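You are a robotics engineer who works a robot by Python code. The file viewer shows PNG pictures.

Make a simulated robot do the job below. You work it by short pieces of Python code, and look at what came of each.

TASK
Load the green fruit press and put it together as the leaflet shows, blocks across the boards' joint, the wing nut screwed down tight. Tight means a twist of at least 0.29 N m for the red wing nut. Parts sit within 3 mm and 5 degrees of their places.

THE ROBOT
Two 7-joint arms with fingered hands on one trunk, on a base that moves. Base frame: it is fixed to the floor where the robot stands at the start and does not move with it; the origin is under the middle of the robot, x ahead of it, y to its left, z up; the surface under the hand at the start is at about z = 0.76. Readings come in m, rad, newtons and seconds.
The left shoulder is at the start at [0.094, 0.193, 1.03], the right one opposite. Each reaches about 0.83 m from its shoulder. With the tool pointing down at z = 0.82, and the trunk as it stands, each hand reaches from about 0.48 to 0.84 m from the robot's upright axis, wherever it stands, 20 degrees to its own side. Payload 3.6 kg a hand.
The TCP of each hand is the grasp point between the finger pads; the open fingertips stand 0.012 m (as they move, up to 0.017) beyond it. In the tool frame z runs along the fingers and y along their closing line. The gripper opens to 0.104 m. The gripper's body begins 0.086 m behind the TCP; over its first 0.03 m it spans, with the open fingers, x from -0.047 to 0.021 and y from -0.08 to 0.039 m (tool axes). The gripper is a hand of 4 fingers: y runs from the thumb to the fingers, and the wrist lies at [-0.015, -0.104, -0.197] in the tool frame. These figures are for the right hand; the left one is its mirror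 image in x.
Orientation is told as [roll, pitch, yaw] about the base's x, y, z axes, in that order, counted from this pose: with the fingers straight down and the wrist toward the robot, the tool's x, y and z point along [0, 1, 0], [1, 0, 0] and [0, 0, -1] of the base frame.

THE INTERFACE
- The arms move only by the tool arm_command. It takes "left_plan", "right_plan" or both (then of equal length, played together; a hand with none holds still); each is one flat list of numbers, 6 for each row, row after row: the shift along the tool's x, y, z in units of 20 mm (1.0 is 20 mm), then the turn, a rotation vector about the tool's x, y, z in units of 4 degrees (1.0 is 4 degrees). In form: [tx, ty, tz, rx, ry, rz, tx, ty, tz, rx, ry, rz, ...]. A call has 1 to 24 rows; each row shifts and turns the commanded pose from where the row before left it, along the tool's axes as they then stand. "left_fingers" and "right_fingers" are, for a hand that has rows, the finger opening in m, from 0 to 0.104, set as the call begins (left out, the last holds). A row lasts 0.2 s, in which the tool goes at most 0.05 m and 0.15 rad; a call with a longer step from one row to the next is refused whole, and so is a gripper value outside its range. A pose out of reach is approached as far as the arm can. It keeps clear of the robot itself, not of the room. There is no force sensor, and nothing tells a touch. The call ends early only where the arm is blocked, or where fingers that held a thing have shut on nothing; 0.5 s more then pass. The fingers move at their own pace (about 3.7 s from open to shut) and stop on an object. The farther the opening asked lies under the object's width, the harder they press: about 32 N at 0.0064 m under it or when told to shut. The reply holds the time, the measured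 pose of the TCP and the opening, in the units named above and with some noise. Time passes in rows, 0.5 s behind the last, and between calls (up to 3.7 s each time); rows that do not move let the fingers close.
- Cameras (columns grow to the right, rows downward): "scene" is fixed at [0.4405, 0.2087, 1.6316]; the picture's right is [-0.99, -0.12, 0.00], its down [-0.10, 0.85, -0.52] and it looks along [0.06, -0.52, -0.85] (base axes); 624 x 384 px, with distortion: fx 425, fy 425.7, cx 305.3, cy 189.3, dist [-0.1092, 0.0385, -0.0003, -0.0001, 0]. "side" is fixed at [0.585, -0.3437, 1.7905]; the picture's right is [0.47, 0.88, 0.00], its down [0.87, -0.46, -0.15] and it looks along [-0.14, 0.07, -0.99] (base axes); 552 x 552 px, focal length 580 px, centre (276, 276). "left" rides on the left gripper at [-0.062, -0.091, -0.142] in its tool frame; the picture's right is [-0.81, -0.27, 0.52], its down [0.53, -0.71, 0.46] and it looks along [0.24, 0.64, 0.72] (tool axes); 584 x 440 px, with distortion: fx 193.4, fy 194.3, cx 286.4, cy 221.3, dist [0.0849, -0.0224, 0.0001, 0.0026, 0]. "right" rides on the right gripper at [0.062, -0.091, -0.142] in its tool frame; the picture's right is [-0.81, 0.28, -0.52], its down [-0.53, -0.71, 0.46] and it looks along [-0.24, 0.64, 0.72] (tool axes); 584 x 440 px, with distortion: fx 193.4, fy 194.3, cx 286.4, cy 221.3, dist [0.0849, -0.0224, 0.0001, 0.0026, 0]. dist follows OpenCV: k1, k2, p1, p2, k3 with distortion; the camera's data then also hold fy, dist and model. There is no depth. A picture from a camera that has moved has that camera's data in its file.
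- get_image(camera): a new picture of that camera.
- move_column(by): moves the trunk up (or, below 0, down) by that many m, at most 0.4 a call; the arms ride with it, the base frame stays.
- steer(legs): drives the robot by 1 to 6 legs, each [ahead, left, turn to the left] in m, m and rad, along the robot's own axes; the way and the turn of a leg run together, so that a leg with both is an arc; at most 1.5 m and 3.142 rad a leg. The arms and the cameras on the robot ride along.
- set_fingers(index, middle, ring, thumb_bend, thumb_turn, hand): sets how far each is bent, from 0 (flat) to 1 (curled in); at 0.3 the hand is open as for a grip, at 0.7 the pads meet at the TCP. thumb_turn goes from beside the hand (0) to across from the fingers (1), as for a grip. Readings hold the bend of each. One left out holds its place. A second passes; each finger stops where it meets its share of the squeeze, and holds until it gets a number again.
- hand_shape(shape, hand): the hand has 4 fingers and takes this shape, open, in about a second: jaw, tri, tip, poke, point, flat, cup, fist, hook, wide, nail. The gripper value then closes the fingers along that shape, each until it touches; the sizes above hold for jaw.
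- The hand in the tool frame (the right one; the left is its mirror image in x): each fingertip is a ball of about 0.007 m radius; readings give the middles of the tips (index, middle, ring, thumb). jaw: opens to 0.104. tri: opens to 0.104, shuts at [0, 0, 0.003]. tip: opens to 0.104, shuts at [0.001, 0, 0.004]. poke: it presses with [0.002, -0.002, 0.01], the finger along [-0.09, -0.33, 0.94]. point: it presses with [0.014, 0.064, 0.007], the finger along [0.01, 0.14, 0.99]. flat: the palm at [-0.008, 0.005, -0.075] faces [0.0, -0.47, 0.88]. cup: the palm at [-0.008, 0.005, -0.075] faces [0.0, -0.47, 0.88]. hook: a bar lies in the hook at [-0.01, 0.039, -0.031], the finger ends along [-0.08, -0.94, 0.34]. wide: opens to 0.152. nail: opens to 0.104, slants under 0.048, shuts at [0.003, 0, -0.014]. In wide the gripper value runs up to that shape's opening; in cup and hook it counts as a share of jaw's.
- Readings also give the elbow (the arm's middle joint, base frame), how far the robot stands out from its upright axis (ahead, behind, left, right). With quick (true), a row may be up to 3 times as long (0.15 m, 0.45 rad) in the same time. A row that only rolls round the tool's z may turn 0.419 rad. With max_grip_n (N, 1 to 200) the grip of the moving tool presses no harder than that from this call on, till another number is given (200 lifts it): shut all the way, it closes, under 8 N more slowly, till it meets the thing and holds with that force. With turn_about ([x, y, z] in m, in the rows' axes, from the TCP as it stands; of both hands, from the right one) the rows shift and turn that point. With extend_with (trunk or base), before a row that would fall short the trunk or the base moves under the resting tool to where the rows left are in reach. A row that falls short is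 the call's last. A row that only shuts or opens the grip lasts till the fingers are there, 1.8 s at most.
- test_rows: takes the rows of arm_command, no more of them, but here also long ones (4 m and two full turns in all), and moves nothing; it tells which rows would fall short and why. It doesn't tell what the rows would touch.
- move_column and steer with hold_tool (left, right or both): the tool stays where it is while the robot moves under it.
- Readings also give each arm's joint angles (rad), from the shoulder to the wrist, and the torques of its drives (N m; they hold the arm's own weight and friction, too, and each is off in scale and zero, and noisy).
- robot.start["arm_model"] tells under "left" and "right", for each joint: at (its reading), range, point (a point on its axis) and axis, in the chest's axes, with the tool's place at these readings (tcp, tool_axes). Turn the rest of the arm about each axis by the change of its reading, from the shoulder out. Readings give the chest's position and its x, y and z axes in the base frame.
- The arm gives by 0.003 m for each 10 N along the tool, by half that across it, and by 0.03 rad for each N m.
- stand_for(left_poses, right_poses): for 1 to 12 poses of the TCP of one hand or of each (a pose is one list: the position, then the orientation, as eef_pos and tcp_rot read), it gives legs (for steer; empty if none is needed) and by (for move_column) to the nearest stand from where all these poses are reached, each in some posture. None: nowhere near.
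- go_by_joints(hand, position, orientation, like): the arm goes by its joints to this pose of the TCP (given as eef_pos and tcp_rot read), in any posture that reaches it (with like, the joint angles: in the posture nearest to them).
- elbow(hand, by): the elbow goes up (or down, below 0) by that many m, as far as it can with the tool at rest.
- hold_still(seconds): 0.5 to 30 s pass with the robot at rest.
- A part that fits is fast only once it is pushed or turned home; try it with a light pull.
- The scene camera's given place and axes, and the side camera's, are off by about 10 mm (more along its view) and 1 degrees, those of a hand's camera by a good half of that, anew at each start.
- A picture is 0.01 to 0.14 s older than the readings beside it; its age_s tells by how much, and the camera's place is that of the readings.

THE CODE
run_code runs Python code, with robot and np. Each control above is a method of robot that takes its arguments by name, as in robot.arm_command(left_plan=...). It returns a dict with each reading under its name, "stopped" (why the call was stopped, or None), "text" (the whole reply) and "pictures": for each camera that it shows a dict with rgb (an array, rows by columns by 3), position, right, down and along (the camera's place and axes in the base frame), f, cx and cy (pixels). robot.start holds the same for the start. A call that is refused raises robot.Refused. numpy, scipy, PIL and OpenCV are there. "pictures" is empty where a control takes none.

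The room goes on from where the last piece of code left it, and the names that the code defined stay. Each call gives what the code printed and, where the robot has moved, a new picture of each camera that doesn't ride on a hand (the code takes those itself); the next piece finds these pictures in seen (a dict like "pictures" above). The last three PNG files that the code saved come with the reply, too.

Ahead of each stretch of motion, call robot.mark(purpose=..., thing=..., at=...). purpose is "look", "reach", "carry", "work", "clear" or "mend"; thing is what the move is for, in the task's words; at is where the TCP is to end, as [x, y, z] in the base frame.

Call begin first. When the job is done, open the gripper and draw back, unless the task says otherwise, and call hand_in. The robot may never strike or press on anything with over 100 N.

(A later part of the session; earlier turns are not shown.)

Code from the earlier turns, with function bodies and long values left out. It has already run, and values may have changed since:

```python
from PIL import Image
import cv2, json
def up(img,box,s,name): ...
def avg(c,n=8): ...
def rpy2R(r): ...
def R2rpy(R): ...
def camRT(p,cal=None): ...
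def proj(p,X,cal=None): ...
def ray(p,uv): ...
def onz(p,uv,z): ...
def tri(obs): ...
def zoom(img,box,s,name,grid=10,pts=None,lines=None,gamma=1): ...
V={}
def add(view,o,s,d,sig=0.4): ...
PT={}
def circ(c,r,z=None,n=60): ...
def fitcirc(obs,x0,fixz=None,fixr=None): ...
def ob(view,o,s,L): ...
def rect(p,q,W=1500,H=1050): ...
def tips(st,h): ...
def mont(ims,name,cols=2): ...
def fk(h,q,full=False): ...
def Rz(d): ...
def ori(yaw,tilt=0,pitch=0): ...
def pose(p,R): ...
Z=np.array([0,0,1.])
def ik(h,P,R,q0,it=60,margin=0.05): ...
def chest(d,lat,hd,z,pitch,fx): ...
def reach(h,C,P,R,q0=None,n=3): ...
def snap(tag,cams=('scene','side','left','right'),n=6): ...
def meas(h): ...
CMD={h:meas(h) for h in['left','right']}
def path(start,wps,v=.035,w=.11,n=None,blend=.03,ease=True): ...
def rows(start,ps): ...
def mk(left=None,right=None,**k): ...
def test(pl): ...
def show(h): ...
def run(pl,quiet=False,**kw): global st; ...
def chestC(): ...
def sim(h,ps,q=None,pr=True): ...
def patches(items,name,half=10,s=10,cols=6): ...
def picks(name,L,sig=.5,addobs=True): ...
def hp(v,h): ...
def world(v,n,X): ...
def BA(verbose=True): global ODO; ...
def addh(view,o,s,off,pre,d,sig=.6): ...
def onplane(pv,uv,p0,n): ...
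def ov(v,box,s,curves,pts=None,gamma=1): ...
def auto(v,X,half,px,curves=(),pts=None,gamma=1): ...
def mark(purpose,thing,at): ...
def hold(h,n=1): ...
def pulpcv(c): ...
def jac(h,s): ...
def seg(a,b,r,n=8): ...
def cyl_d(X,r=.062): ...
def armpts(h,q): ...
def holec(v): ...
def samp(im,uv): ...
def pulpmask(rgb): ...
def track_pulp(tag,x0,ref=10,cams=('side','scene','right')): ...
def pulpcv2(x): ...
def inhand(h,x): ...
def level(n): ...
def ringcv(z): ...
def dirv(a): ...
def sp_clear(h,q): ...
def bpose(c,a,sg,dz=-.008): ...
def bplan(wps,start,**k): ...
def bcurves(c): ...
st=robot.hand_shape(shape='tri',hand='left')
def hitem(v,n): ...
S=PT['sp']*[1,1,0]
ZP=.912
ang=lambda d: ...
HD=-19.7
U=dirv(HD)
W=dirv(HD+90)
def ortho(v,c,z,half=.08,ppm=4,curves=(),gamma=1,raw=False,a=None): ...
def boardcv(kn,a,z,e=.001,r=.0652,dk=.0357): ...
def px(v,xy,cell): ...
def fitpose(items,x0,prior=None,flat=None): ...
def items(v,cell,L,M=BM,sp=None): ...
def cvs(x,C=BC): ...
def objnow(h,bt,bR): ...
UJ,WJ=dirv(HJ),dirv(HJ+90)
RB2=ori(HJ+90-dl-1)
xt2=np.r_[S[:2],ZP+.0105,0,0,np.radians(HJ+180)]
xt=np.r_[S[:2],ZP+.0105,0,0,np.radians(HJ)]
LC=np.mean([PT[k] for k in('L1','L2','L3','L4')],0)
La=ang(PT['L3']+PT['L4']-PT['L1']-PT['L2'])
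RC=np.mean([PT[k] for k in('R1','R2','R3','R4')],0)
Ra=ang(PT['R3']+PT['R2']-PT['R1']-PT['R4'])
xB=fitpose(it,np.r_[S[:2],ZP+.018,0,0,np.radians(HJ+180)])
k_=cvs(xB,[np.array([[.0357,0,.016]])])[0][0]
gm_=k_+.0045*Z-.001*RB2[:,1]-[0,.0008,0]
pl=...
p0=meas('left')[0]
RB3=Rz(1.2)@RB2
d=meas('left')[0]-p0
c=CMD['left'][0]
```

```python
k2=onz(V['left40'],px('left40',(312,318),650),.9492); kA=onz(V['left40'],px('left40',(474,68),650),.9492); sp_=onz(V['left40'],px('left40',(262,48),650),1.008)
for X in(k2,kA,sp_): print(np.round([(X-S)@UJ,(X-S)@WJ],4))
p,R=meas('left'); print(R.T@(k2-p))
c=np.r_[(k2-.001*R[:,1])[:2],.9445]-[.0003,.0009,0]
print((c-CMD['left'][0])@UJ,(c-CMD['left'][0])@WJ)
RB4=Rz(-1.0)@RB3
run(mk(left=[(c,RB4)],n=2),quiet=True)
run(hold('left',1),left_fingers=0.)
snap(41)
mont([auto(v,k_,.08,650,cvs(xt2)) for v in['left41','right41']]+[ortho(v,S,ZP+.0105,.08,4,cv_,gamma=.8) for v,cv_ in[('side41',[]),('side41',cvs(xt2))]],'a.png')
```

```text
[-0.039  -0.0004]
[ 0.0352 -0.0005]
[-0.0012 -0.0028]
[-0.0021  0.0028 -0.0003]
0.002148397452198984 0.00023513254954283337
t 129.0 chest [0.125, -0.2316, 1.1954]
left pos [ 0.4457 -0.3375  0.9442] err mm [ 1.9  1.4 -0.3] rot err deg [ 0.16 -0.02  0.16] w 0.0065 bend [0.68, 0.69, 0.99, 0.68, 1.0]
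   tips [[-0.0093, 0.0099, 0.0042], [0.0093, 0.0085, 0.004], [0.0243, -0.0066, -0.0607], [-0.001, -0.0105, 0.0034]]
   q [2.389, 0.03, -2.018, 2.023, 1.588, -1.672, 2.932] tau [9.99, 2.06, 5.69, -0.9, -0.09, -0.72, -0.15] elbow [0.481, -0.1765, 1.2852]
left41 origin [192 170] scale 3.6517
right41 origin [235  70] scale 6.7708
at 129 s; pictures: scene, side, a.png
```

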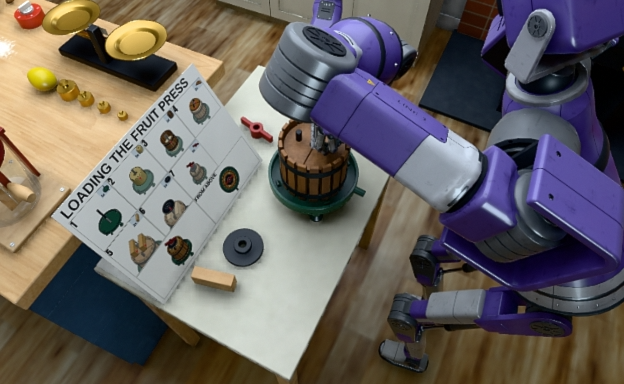

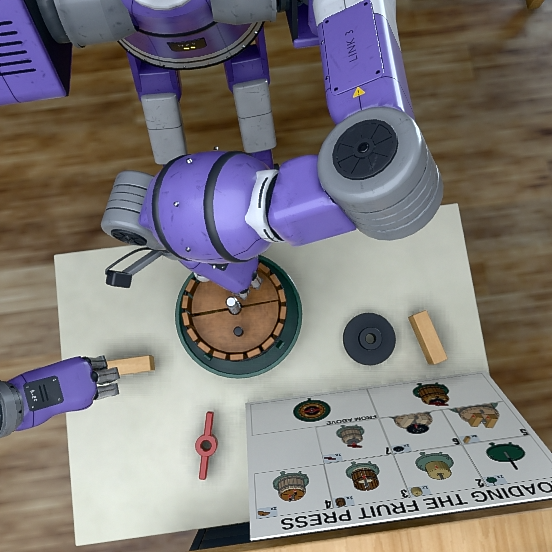

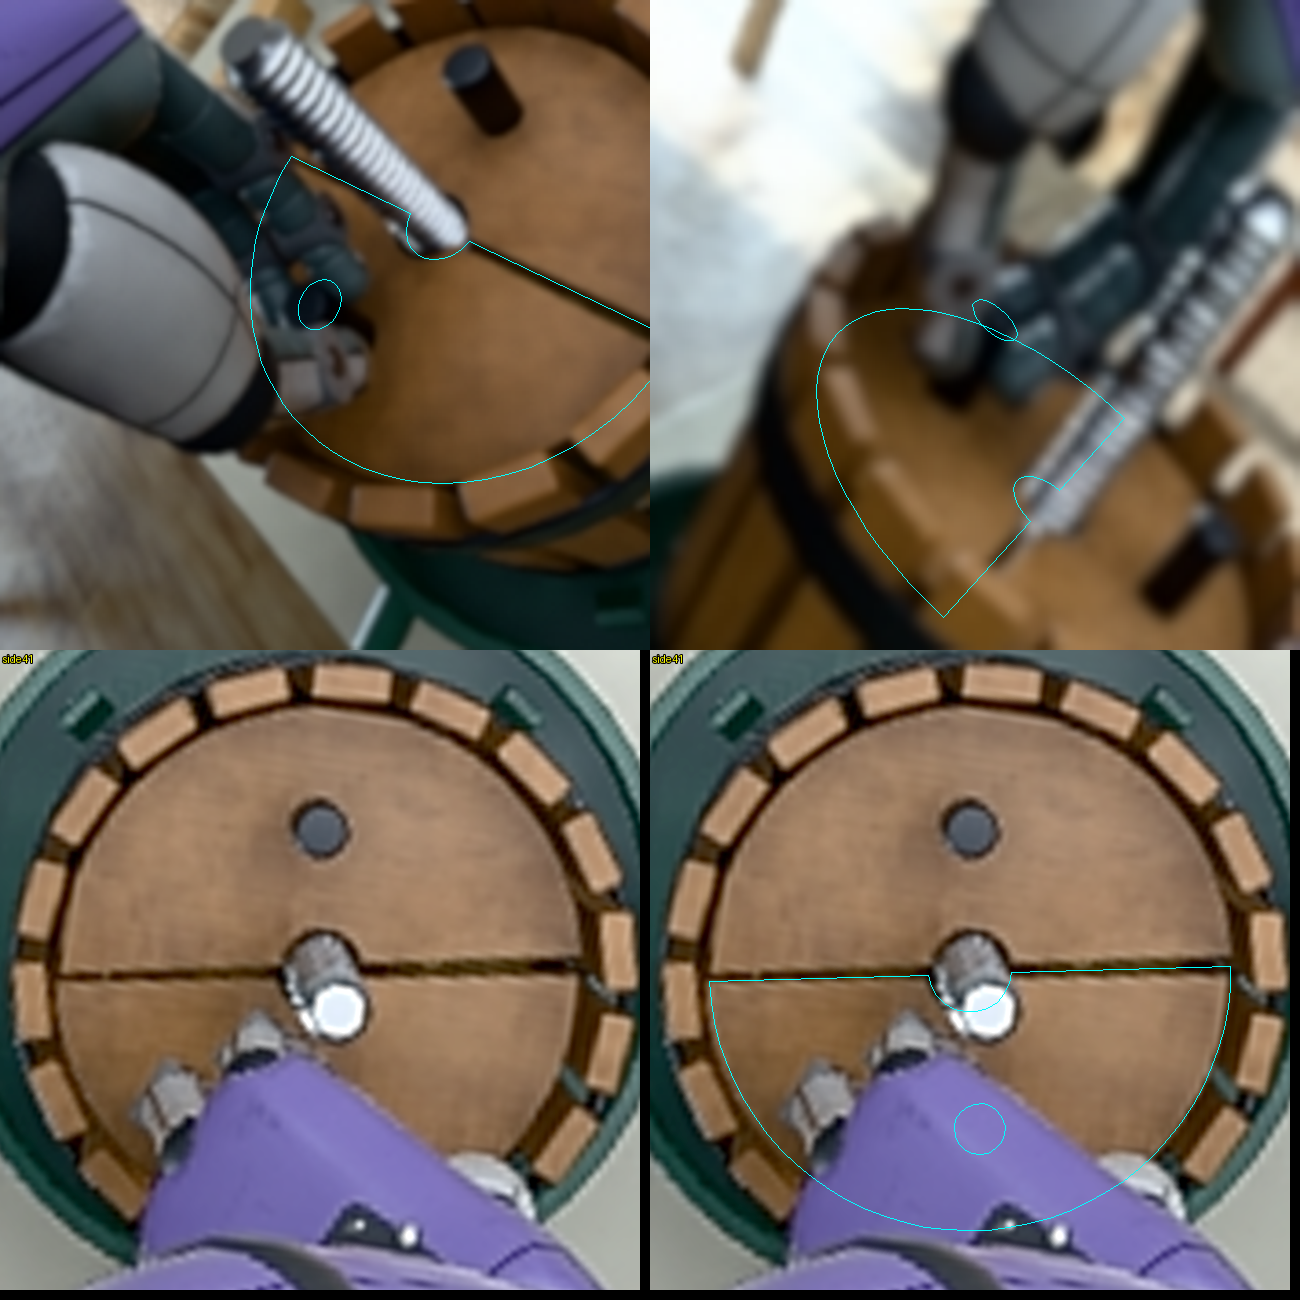

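```python
c=CMD['left'][0]; RB5=Rz(1.1)@RB4
p0=meas('left')[0]
run({'left':[(c-.001*WJ+.0003*Z,Rz(.6)@RB4),(c-.002*WJ+.0003*UJ+.0003*Z,RB5)]},quiet=True)
d=meas('left')[0]-p0; print(d@UJ,d@WJ,d[2])
run(hold('left',1),left_fingers=.024)
snap(42)
mont([auto(v,k_,.08,650,cvs(xt2)) for v in['left42','right42']]+[ortho(v,S,ZP+.0105,.08,4,cv_,gamma=.8) for v,cv_ in[('side42',[]),('side42',cvs(xt2))]],'a.png')
# leaflet, straightened
def leafimg(v,a0,a1,b0,b1,ppm=10):
    O=PT['lfTL']; ex=PT['lfTR']-O; ex/=np.linalg.norm(ex); ey=PT['lf']-PT['lfTR']; ey-=ex*(ey@ex); ey/=np.linalg.norm(ey)
    a=np.arange(a0,a1,1e-3/ppm);b=np.arange(b0,b1,1e-3/ppm); X=O+a[None,:,None]*ex+b[:,None,None]*ey
    uv=proj(V[v],X.reshape(-1,3)).reshape(len(b),len(a),2).astype(np.float32)-.5
    return cv2.remap(V[v]['rgb'],uv[...,0],uv[...,1],cv2.INTER_CUBIC)
def enh(im): im=im.astype(float); im=im/np.percentile(im.reshape(-1,3),85,axis=0)*235; return Image.fromarray(np.clip(255*(np.clip(im,0,255)/255)**.85,0,255).astype(np.uint8))
mont([enh(leafimg(v,.02,.2,.135,.21,7.5)) for v in['left37','side0']],'b.png',1)
mont([enh(leafimg(v,.272,.348,.207,.283,8)) for v in['left37','side0','left35','right4']],'c.png',2)
```

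```text
-8.100782541121379e-05 -0.002339537931349267 9.999999999998899e-05
t 131.2 chest [0.1249, -0.2316, 1.1954]
left pos [ 0.4445 -0.3397  0.9445] err mm [ 1.   1.2 -0.3] rot err deg [ 0.25  0.06 -0.02] w 0.024 bend [0.61, 0.61, 0.96, 0.61, 1.0]
   tips [[-0.0088, 0.0193, 0.0036], [0.008, 0.0191, 0.0039], [0.025, -0.0072, -0.0569], [-0.0006, -0.0184, 0.0026]]
   q [2.384, 0.021, -2.012, 2.005, 1.6, -1.679, 2.937] tau [9.86, 2.69, 5.73, -0.82, -0.04, -0.67, -0.15] elbow [0.4805, -0.1796, 1.2807]
left42 origin [193 170] scale 3.7356
right42 origin [235  70] scale 6.7708
at 131 s; pictures: scene, side, a.png, b.png, c.png
```

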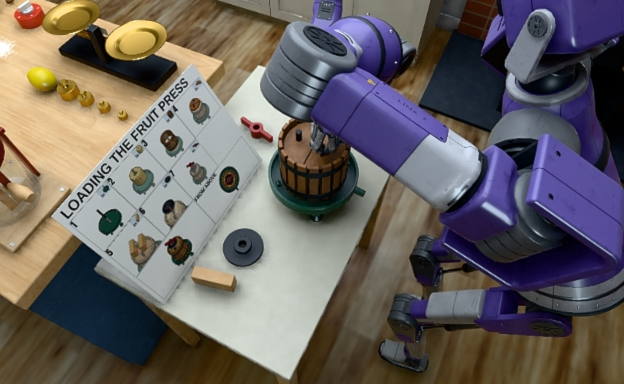

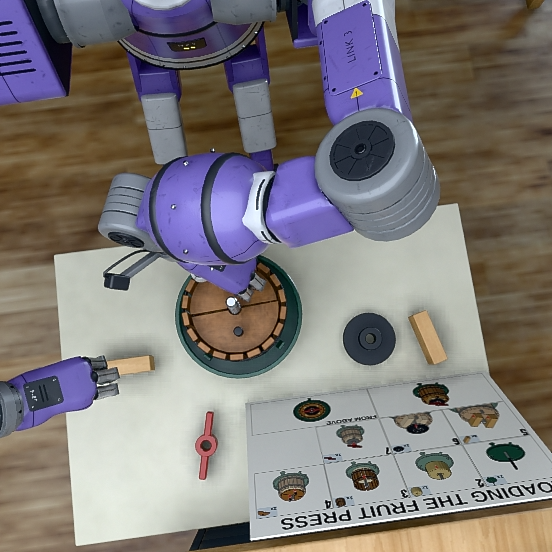

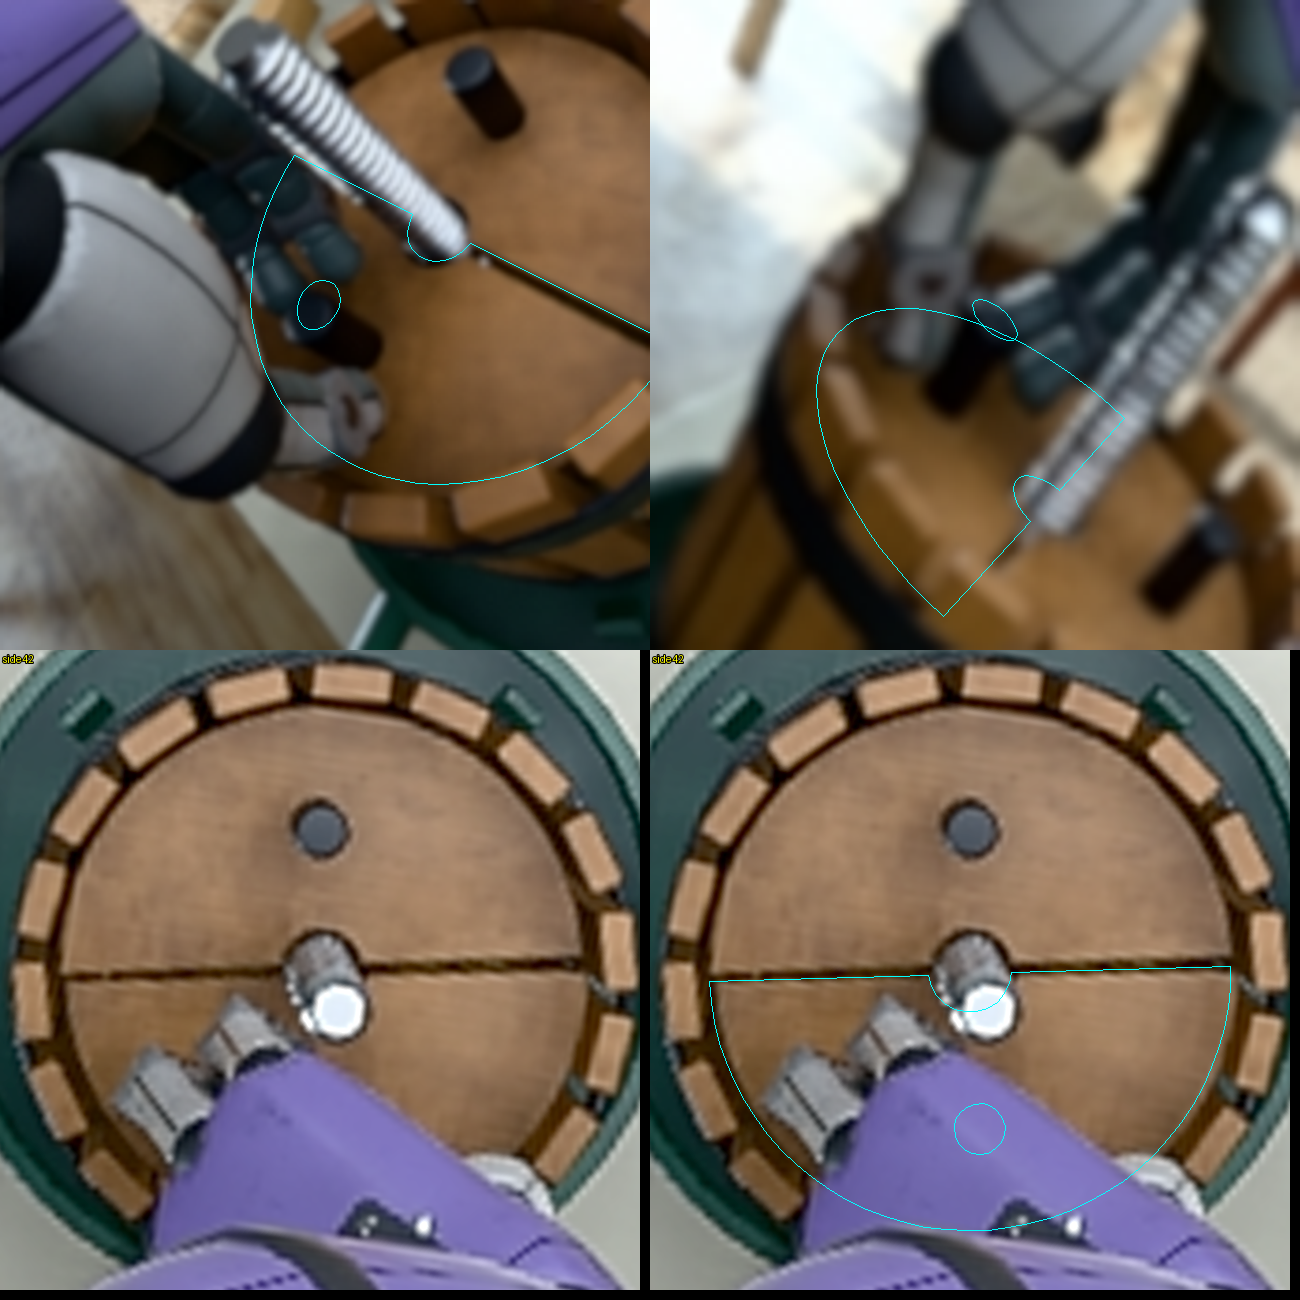

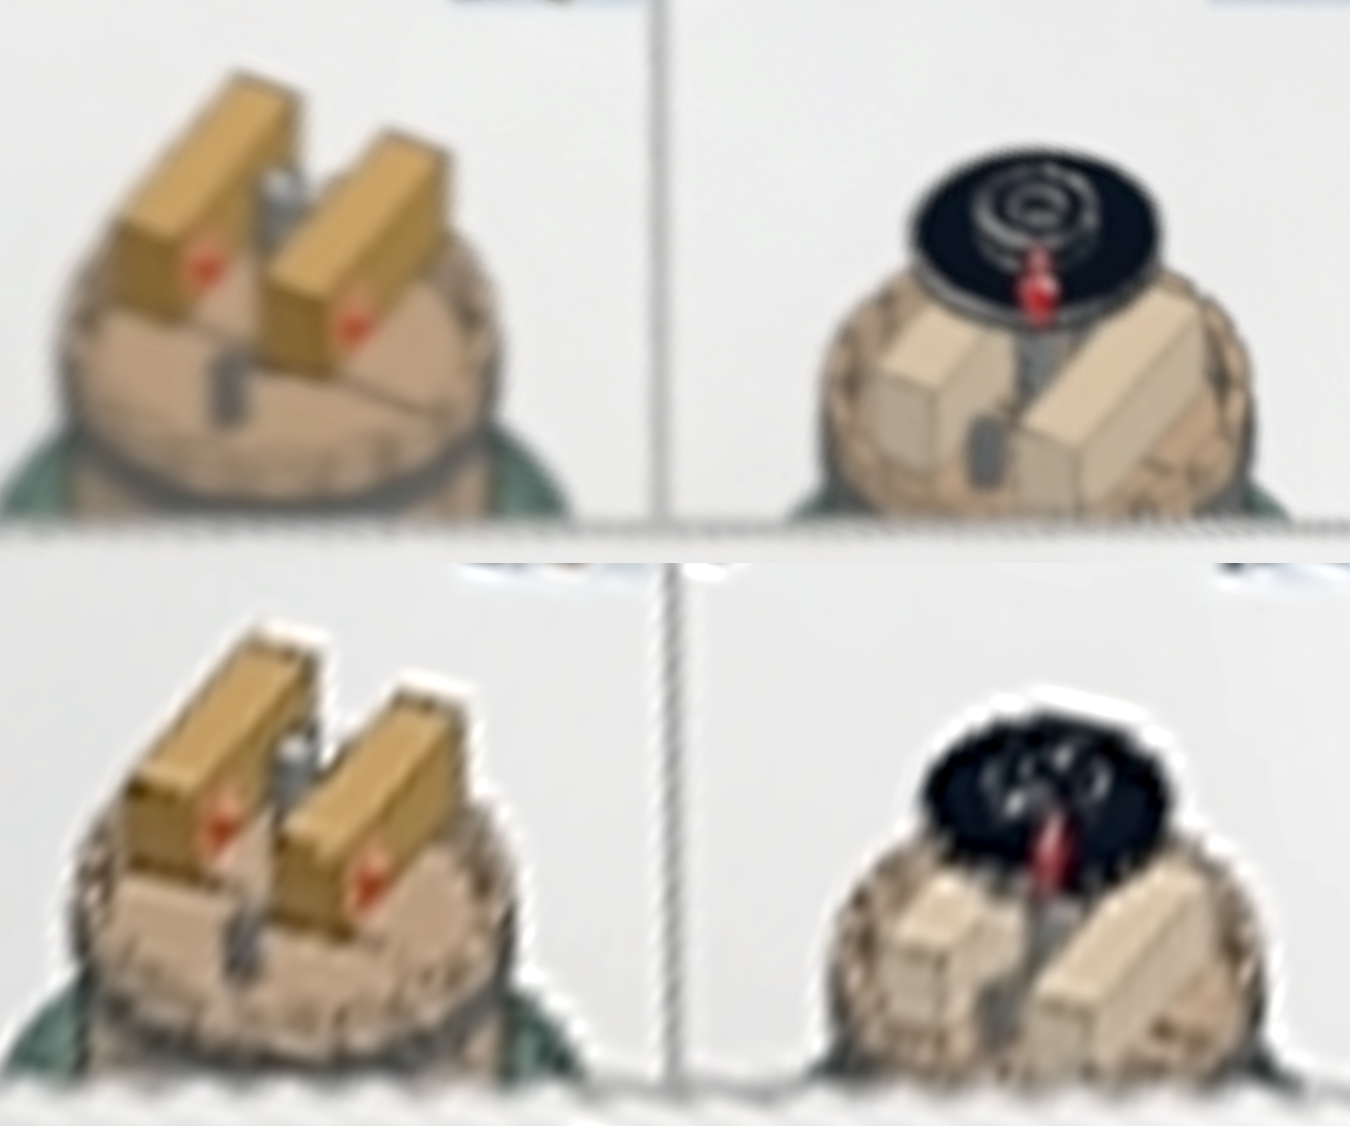

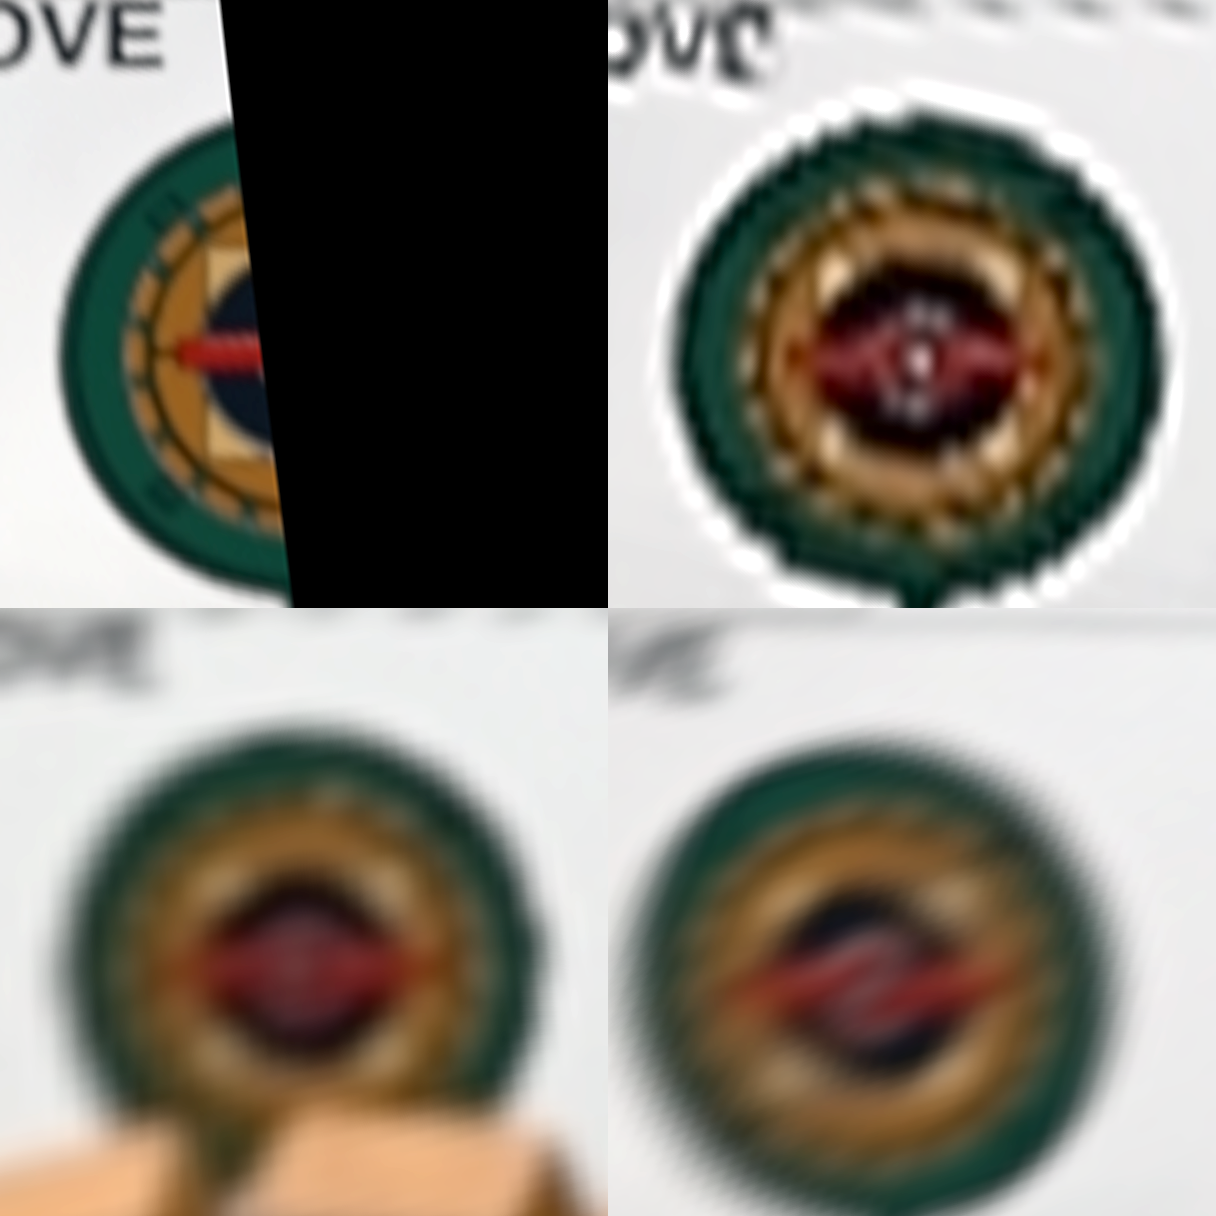

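```python
DB=.0309; ZB=ZP+.011
HJ=HD+1.6; UJ,WJ=dirv(HJ),dirv(HJ+90)
gL=(np.r_[LC[:2],.7975-.005],ori(La)); gR=(np.r_[RC[:2],.7975-.005],ori(Ra))
pL=(S+DB*WJ+(ZB+.034)*Z,ori(HJ)); pR=(S-DB*WJ+(ZB+.034)*Z,ori(HJ))
c=CMD['left'][0]
wl=[(c+.04*Z-.008*UJ,RB5,.02),(c+.05*Z-.016*UJ+.09*WJ,RB2),(np.array([.56,-.215,.985]),ori(25)),(gL[0]+.07*Z-.005*U,ori(La+3)),(gL[0]+.03*Z,gL[1],.02)]
wl2=[(gL[0]+.06*Z,gL[1]),(np.array([.6,-.2,1.0]),ori(HJ+4)),(pL[0]+.04*Z+.03*UJ+.025*WJ,pL[1]),(pL[0]+.03*Z,pL[1],.02),(pL[0]+.008*Z,pL[1],.012)]
wr2=[(gR[0]+.06*Z,gR[1]),(np.array([.5,-.55,.98]),ori(40)),(pR[0]+.04*Z+.015*UJ-.04*WJ,pR[1]),(pR[0]+.03*Z,pR[1],.02),(pR[0]+.008*Z,pR[1],.012)]
test({'left':[w[:2] for w in wl+[gL]+wl2+[pL]]}); test({'right':[w[:2] for w in [gR]+wr2[:2]]})
q=None;s0=CMD['left']
for kk in wl+[gL]+wl2+[pL]: q=sim('left',path(s0,[kk]),q,pr=False);s0=kk;print(q.round(2))
q=None;s0=CMD['right']
for kk in [gR]+wr2+[pR]: q=sim('right',path(s0,[kk]),q);s0=kk
```

```text
12 rows: every row is in reach
left fingertips at the last pose, as now bent (base frame): [[0.508, -0.333, 0.953], [0.513, -0.316, 0.953], [0.494, -0.293, 1.013], [0.475, -0.313, 0.954]]
3 rows: every row is in reach
right fingertips at the last pose, as now bent (base frame): [[0.513, -0.532, 0.976], [0.524, -0.545, 0.976], [0.535, -0.558, 0.98], [0.485, -0.563, 0.977]]
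[ 2.46  0.05 -1.93  2.03  1.69 -1.73  2.92]
[ 2.53  0.33 -1.99  2.32  1.61 -1.71  2.89]
[ 2.55  0.63 -2.16  2.24  1.26 -1.55  2.35]
[ 2.44  1.11 -2.52  2.    0.67 -0.83  1.64]
[ 2.3   1.06 -2.51  1.91  0.56 -0.73  1.7 ]
[ 2.19  1.03 -2.48  1.85  0.47 -0.71  1.78]
[ 2.42  1.09 -2.53  1.96  0.65 -0.76  1.62]
[ 2.75  0.9  -2.37  2.25  1.07 -1.04  1.57]
[ 2.64  0.53 -2.19  2.28  1.1  -1.14  1.89]
[ 2.61  0.43 -2.15  2.34  1.09 -1.21  2.04]
[ 2.56  0.41 -2.18  2.34  1.01 -1.22  2.09]
[ 2.54  0.41 -2.19  2.34  0.98 -1.22  2.11]
right [-1.09  2.32  0.87  1.49 -0.6   0.66  1.55] 0.0002 elbow [ 0.2182 -0.6978  1.1709] wrist [ 0.4413 -0.6632  0.9898]
right [-0.91  2.27  0.82  1.6  -0.63  0.72  1.67] 0.0001 elbow [ 0.2031 -0.7045  1.2087] wrist [ 0.4414 -0.6634  1.0496]
right [-0.4   2.33  0.55  1.84 -0.68  0.47  2.39] 0.0003 elbow [ 0.181  -0.685   1.3144] wrist [ 0.4296 -0.629   1.1771]
right [-0.14  2.57  0.21  2.38 -0.23 -0.37  3.  ] 0.1042 elbow [ 0.1841 -0.6329  1.3883] wrist [ 0.3276 -0.5347  1.1569]
right [-0.23  2.57  0.3   2.43 -0.18 -0.47  3.  ] 0.1186 elbow [ 0.2022 -0.6371  1.3726] wrist [ 0.3221 -0.5099  1.1419]
right [-0.32  2.57  0.31  2.41 -0.21 -0.51  3.  ] 0.1185 elbow [ 0.2163 -0.642   1.356 ] wrist [ 0.3233 -0.5101  1.1217]
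right [-0.35  2.57  0.31  2.4  -0.22 -0.53  3.  ] 0.1185 elbow [ 0.2211 -0.6437  1.3497] wrist [ 0.3238 -0.5102  1.1142]
at 131 s; pictures: scene, side
```

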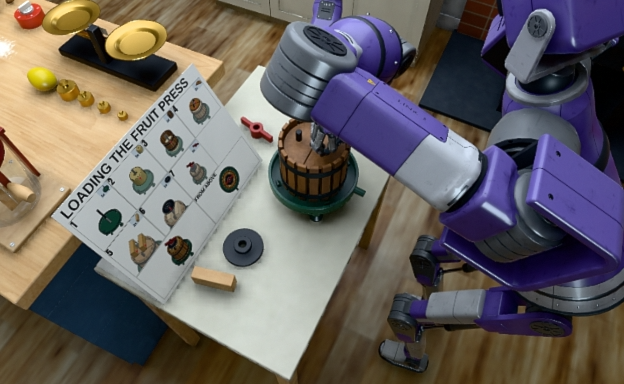

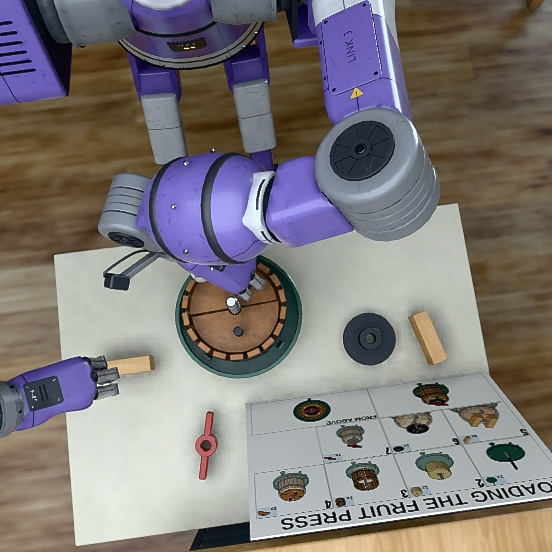

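```python
pl=mk(left=wl,v=.036,w=.135,blend=.012)
mark('clear','board',c+.05*Z)
run({'left':pl['left'][:5]},quiet=True)
mark('reach','block',gL[0])
run({'left':pl['left'][5:]},left_fingers=.104); snap(43)
def boxcv(c,a,L=.0889,Wd=.0248,H=.039):
    u,w=dirv(a),dirv(a+90); P=np.array([c+i*L/2*u+j*Wd/2*w for i,j in[(1,1),(1,-1),(-1,-1),(-1,1),(1,1)]])
    return [P]+[np.array([p_,p_-H*Z]) for p_ in P[:4]]
mont([auto(v,LC,.08,640,boxcv(np.r_[LC[:2],.7975],La),tips(st,'left')) for v in['left43','side43']]+[ortho(v,S,ZB,.08,4,cvs(xt)+cvs(xt2)) for v in['side43','scene43']],'a.png')
C=chestC(); q0=np.array(st['right_joint angles'])
tgt=(np.r_[RC[:2]+[-.01,-.02],.96],ori(Ra))
for seed in([1.3,1.2,-1.1,1.8,1.8,-1.1,-.8],[1.8,1.2,-1.5,1.8,1.9,-.9,-.8],[.8,1.2,-.8,1.8,1.8,-1.3,-.8]):
    q1,e=ik('right',C[1].T@(tgt[0]-C[0]),C[1].T@tgt[1],seed); print(q1.round(2),e)
    for f in np.linspace(0,1,7):
        q=q0+(q1-q0)*f; print('   ',(C[1]@fk('right',q)[0]+C[0]).round(3),armpts('right',q)[[3,5]].round(2).tolist())
    q=q1;s0=tgt
    for kk in [gR]+wr2+[pR]: q=sim('right',path(s0,[kk]),q,pr=False);s0=kk
    print('end',q.round(2),np.linalg.norm(C[1]@fk('right',q)[0]+C[0]-pR[0]))
```

```text
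t 135.4 chest [0.125, -0.2328, 1.1944]
left pos [ 0.6687 -0.081   0.8238] err mm [1.2 1.2 1.3] rot err deg [0.13 0.16 0.31] w 0.103 bend [0.32, 0.3, 0.95, 0.3, 0.97]
   tips [[-0.0075, 0.0542, 0.0038], [0.0091, 0.0594, 0.0037], [0.025, -0.0072, -0.0569], [0.0, -0.0602, 0.0018]]
   q [2.051, 1.173, -2.149, 1.904, 0.606, -0.829, 1.491] tau [8.0, 0.59, 7.01, 0.54, -0.39, 0.1, -0.1] elbow [0.4349, 0.1526, 1.1719]
left43 origin [216 186] scale 4.0
side43 origin [383 290] scale 6.8085
[ 1.55  1.03 -0.99  1.69  1.88 -1.38 -1.  ] 3.0195816633930022e-05
    [ 0.471 -0.58   0.96 ] [[0.19, -0.7, 1.25], [0.47, -0.69, 1.16]]
    [ 0.532 -0.686  1.065] [[0.11, -0.72, 1.28], [0.39, -0.77, 1.21]]
    [ 0.514 -0.838  1.14 ] [[0.04, -0.72, 1.26], [0.3, -0.82, 1.21]]
    [ 0.448 -0.939  1.1  ] [[-0.0, -0.72, 1.21], [0.26, -0.84, 1.18]]
    [ 0.432 -0.903  0.988] [[0.01, -0.72, 1.15], [0.28, -0.82, 1.13]]
    [ 0.462 -0.749  0.928] [[0.07, -0.72, 1.11], [0.35, -0.77, 1.12]]
    [ 0.454 -0.58   0.96 ] [[0.15, -0.72, 1.11], [0.43, -0.68, 1.16]]
end [ 1.64  0.5  -1.31  2.3   0.68 -1.86  1.5 ] 6.235588289652199e-05
[ 1.88  1.09 -1.45  1.69  2.05 -1.21 -1.07] 0.00041787136519557636
    [ 0.471 -0.58   0.96 ] [[0.19, -0.7, 1.25], [0.47, -0.69, 1.16]]
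    [ 0.522 -0.69   1.064] [[0.11, -0.72, 1.29], [0.38, -0.78, 1.21]]
    [ 0.5   -0.839  1.132] [[0.03, -0.72, 1.27], [0.29, -0.83, 1.21]]
    [ 0.442 -0.931  1.086] [[-0.01, -0.72, 1.21], [0.25, -0.84, 1.17]]
    [ 0.44  -0.886  0.977] [[0.01, -0.73, 1.16], [0.28, -0.82, 1.12]]
    [ 0.472 -0.732  0.926] [[0.07, -0.73, 1.14], [0.36, -0.76, 1.12]]
    [ 0.454 -0.58   0.96 ] [[0.14, -0.73, 1.16], [0.43, -0.68, 1.16]]
end [ 2.    0.53 -1.66  2.3   0.85 -1.63  1.75] 6.211807455718342e-05
[ 1.33  0.92 -0.65  1.69  1.73 -1.56 -0.95] 6.858573918976589e-06
    [ 0.471 -0.58   0.96 ] [[0.19, -0.7, 1.25], [0.47, -0.69, 1.16]]
    [ 0.539 -0.688  1.069] [[0.11, -0.72, 1.27], [0.39, -0.77, 1.21]]
    [ 0.518 -0.846  1.147] [[0.04, -0.72, 1.25], [0.31, -0.82, 1.21]]
    [ 0.443 -0.952  1.106] [[-0.0, -0.72, 1.19], [0.26, -0.84, 1.18]]
    [ 0.421 -0.916  0.988] [[0.01, -0.72, 1.12], [0.28, -0.82, 1.14]]
    [ 0.454 -0.756  0.924] [[0.07, -0.71, 1.08], [0.35, -0.77, 1.12]]
    [ 0.454 -0.58   0.96 ] [[0.16, -0.7, 1.07], [0.43, -0.68, 1.16]]
end [ 1.5   0.46 -1.17  2.3   0.59 -1.94  1.38] 6.233539215512525e-05
at 135 s; pictures: scene, side, a.png
```

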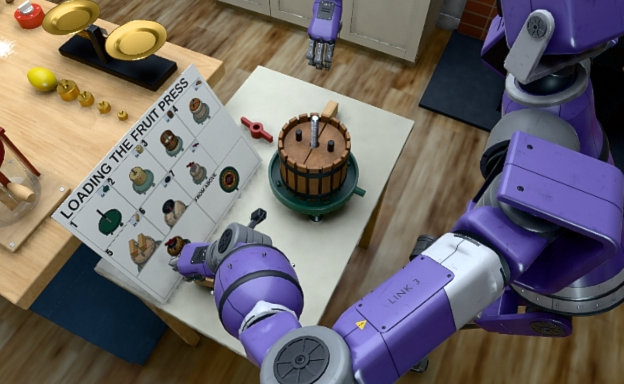

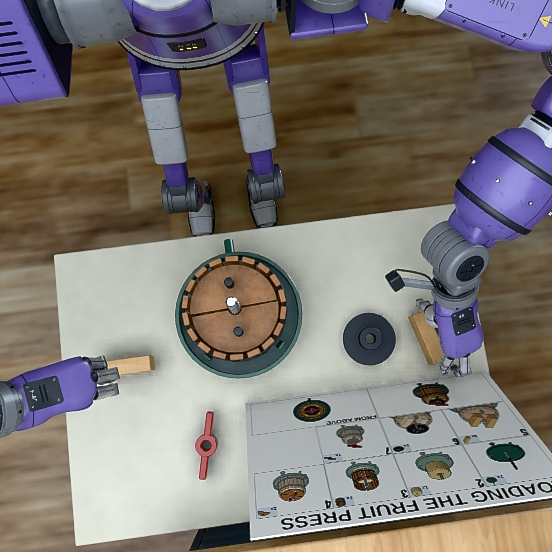

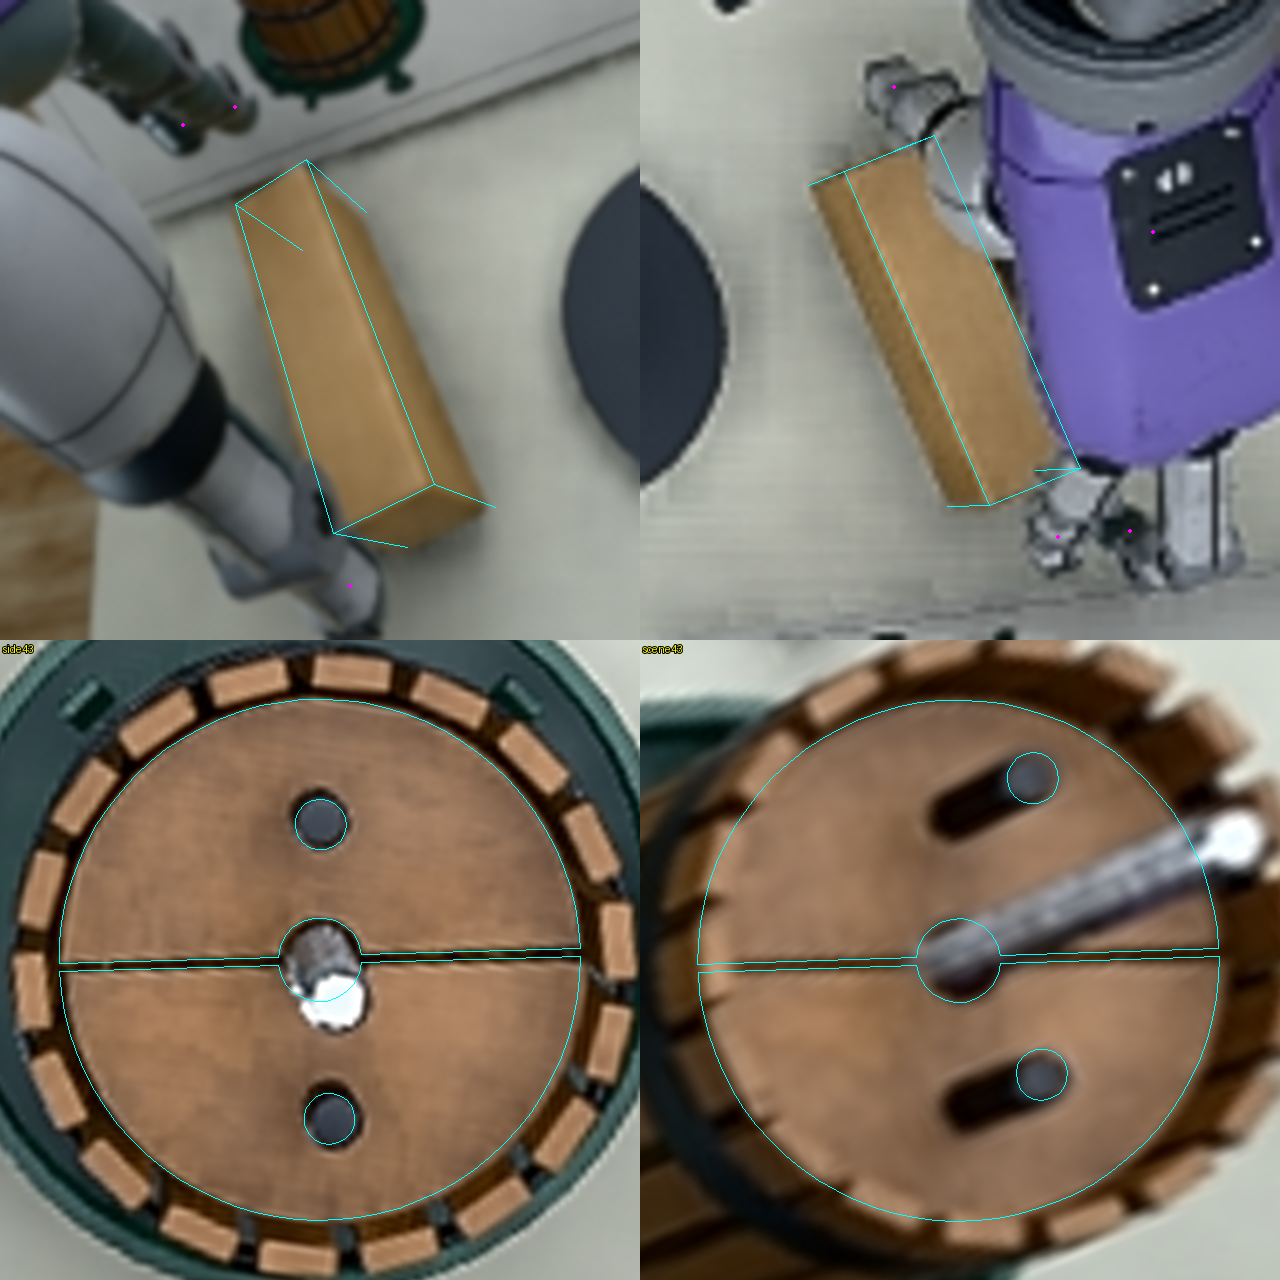

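```python
g=gL[0]+.0015*gL[1][:,1]+.0005*gL[1][:,0]-.001*Z
run(mk(left=[(g,gL[1])],v=.012),quiet=True)
run(hold('left',1),left_fingers=0.,max_grip_n=10)
snap(44,('left',))
mark('carry','block',pL[0])
run(mk(left=[(g+.05*Z-.005*U,gL[1],.02),(np.array([.6,-.2,1.0]),ori(HJ+4)),(pL[0]+.045*Z+.03*UJ+.03*WJ,pL[1]),(pL[0]+.035*Z,pL[1],.02),(pL[0]+.022*Z,pL[1],.012)],v=.032,blend=.015))
snap(45)
p,R=meas('left'); bc=p+.005*Z-.001*R[:,1]
mont([auto(v,bc-.015*Z,.075,650,boxcv(bc,HJ),[PT['sp']]) for v in['left45','right45','side45','scene45']],'a.png')
```

```text
t 138.2 chest [0.1251, -0.2328, 1.1944]
left pos [ 0.6708 -0.0813  0.7928] err mm [1.8 0.6 1.3] rot err deg [ 0.13  0.1  -0.09] w 0.0867 bend [0.37, 0.37, 0.98, 0.36, 0.98]
   tips [[-0.0083, 0.0496, 0.0043], [0.008, 0.0503, 0.004], [0.0252, -0.0066, -0.0593], [-0.0005, -0.0517, 0.0026]]
   q [1.986, 1.124, -2.175, 1.838, 0.522, -0.77, 1.574] tau [8.53, 0.86, 6.64, 0.36, -0.28, 0.04, -0.15] elbow [0.4459, 0.1438, 1.1599]
t 142.1 chest [0.1252, -0.2328, 1.194]
left pos [ 0.4921 -0.3184  0.9793] err mm [0.4 1.3 0.3] rot err deg [ 0.11 -0.22  0.11] w 0.0846 bend [0.38, 0.37, 1.0, 0.37, 0.98]
   tips [[-0.0088, 0.0493, 0.004], [0.0095, 0.0504, 0.0037], [0.0256, -0.0041, -0.0653], [-0.0005, -0.0517, 0.0026]]
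   q [2.276, 0.564, -1.843, 2.349, 0.986, -1.506, 1.883] tau [9.8, -0.11, 6.81, -0.15, -0.62, -0.12, -0.1] elbow [0.5111, -0.0162, 1.2427]
left45 origin [205 183] scale 4.0625
right45 origin [273  73] scale 7.5581
side45 origin [202 247] scale 6.1321
scene45 origin [272 105] scale 8.7838
at 142 s; pictures: scene, side, a.png
```

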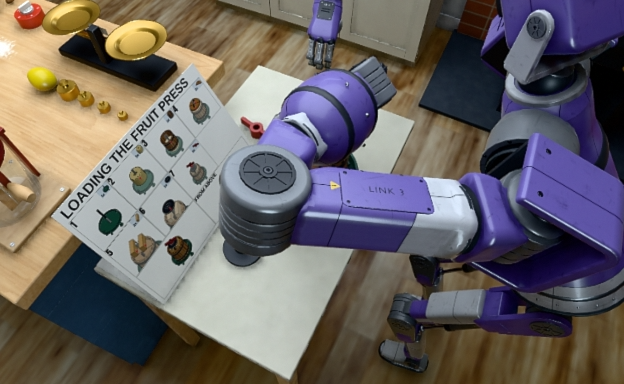

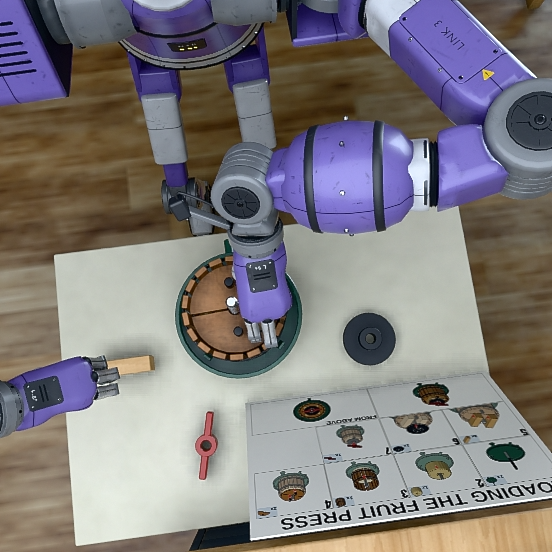

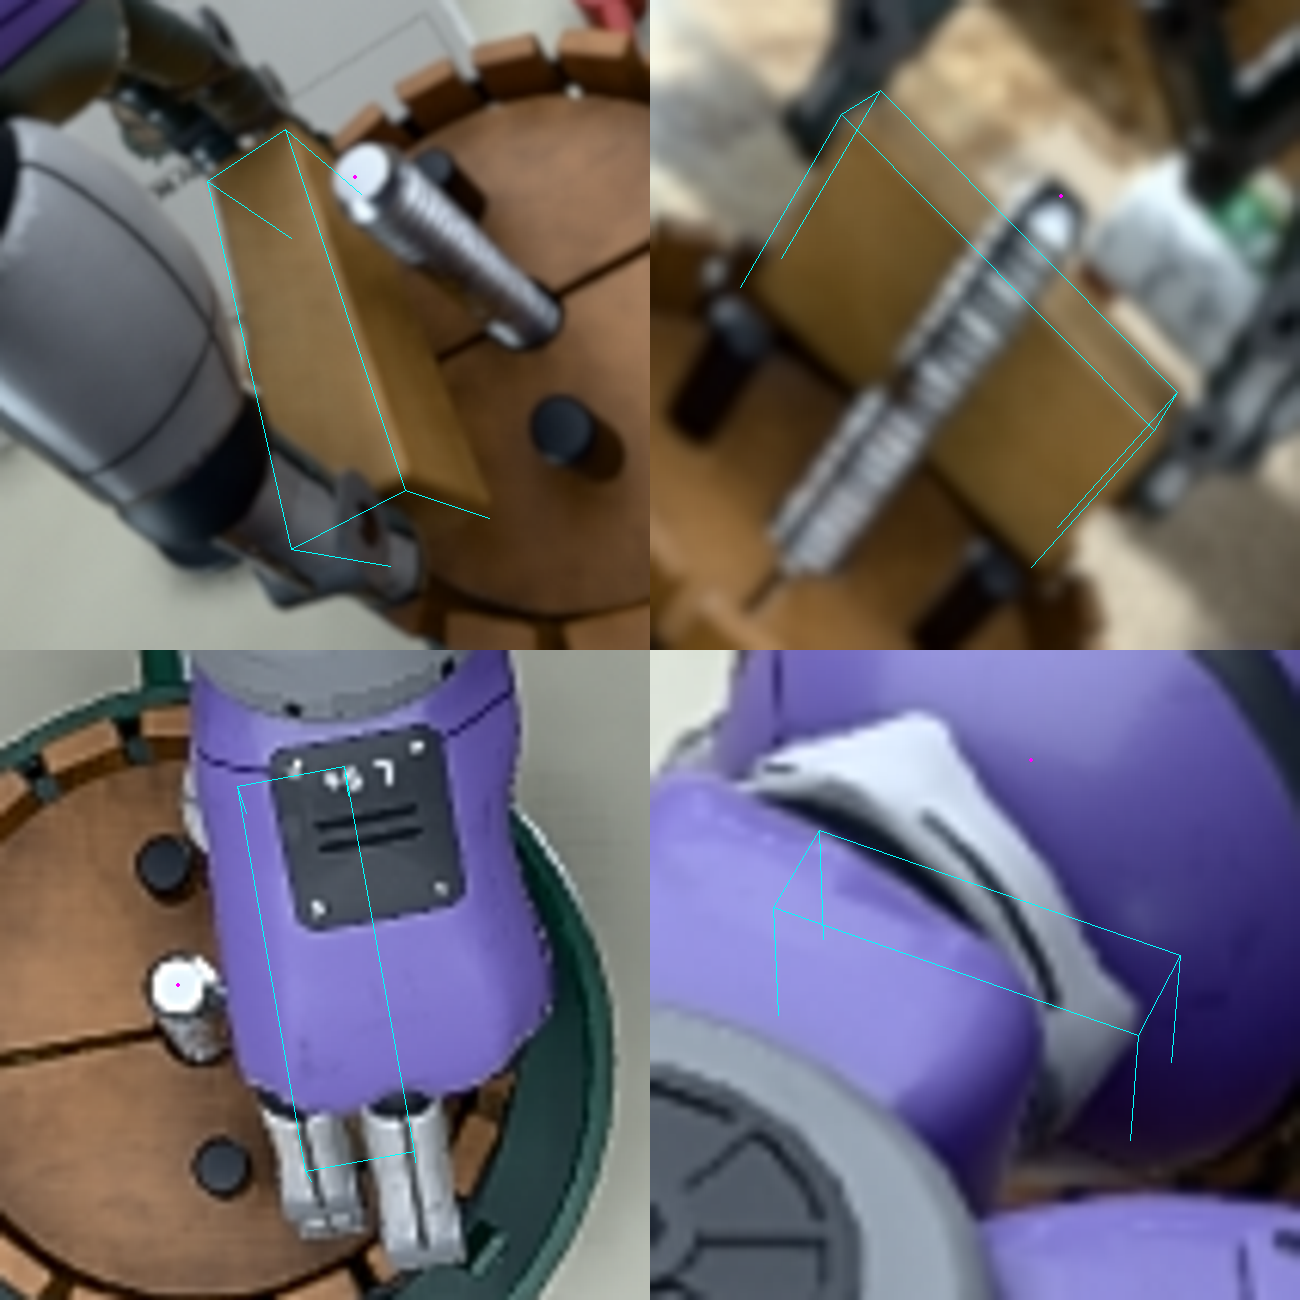

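```python
KA=S+.0005*U-.0004*W+.0357*dirv(HD+2.0)+.9492*Z
im=ortho('side43',S,.9492,.08,4)
mont([auto('left45',bc-.02*Z-.02*W,.075,700,[],gamma=.7),auto('right45',bc-.025*Z-.02*W,.085,700,[],gamma=.7),im,ortho('scene43',S,.9492,.08,4)],'a.png')
```

```text
left45 origin [224 174] scale 4.321
right45 origin [258  75] scale 7.0
at 142 s; pictures: a.png
```

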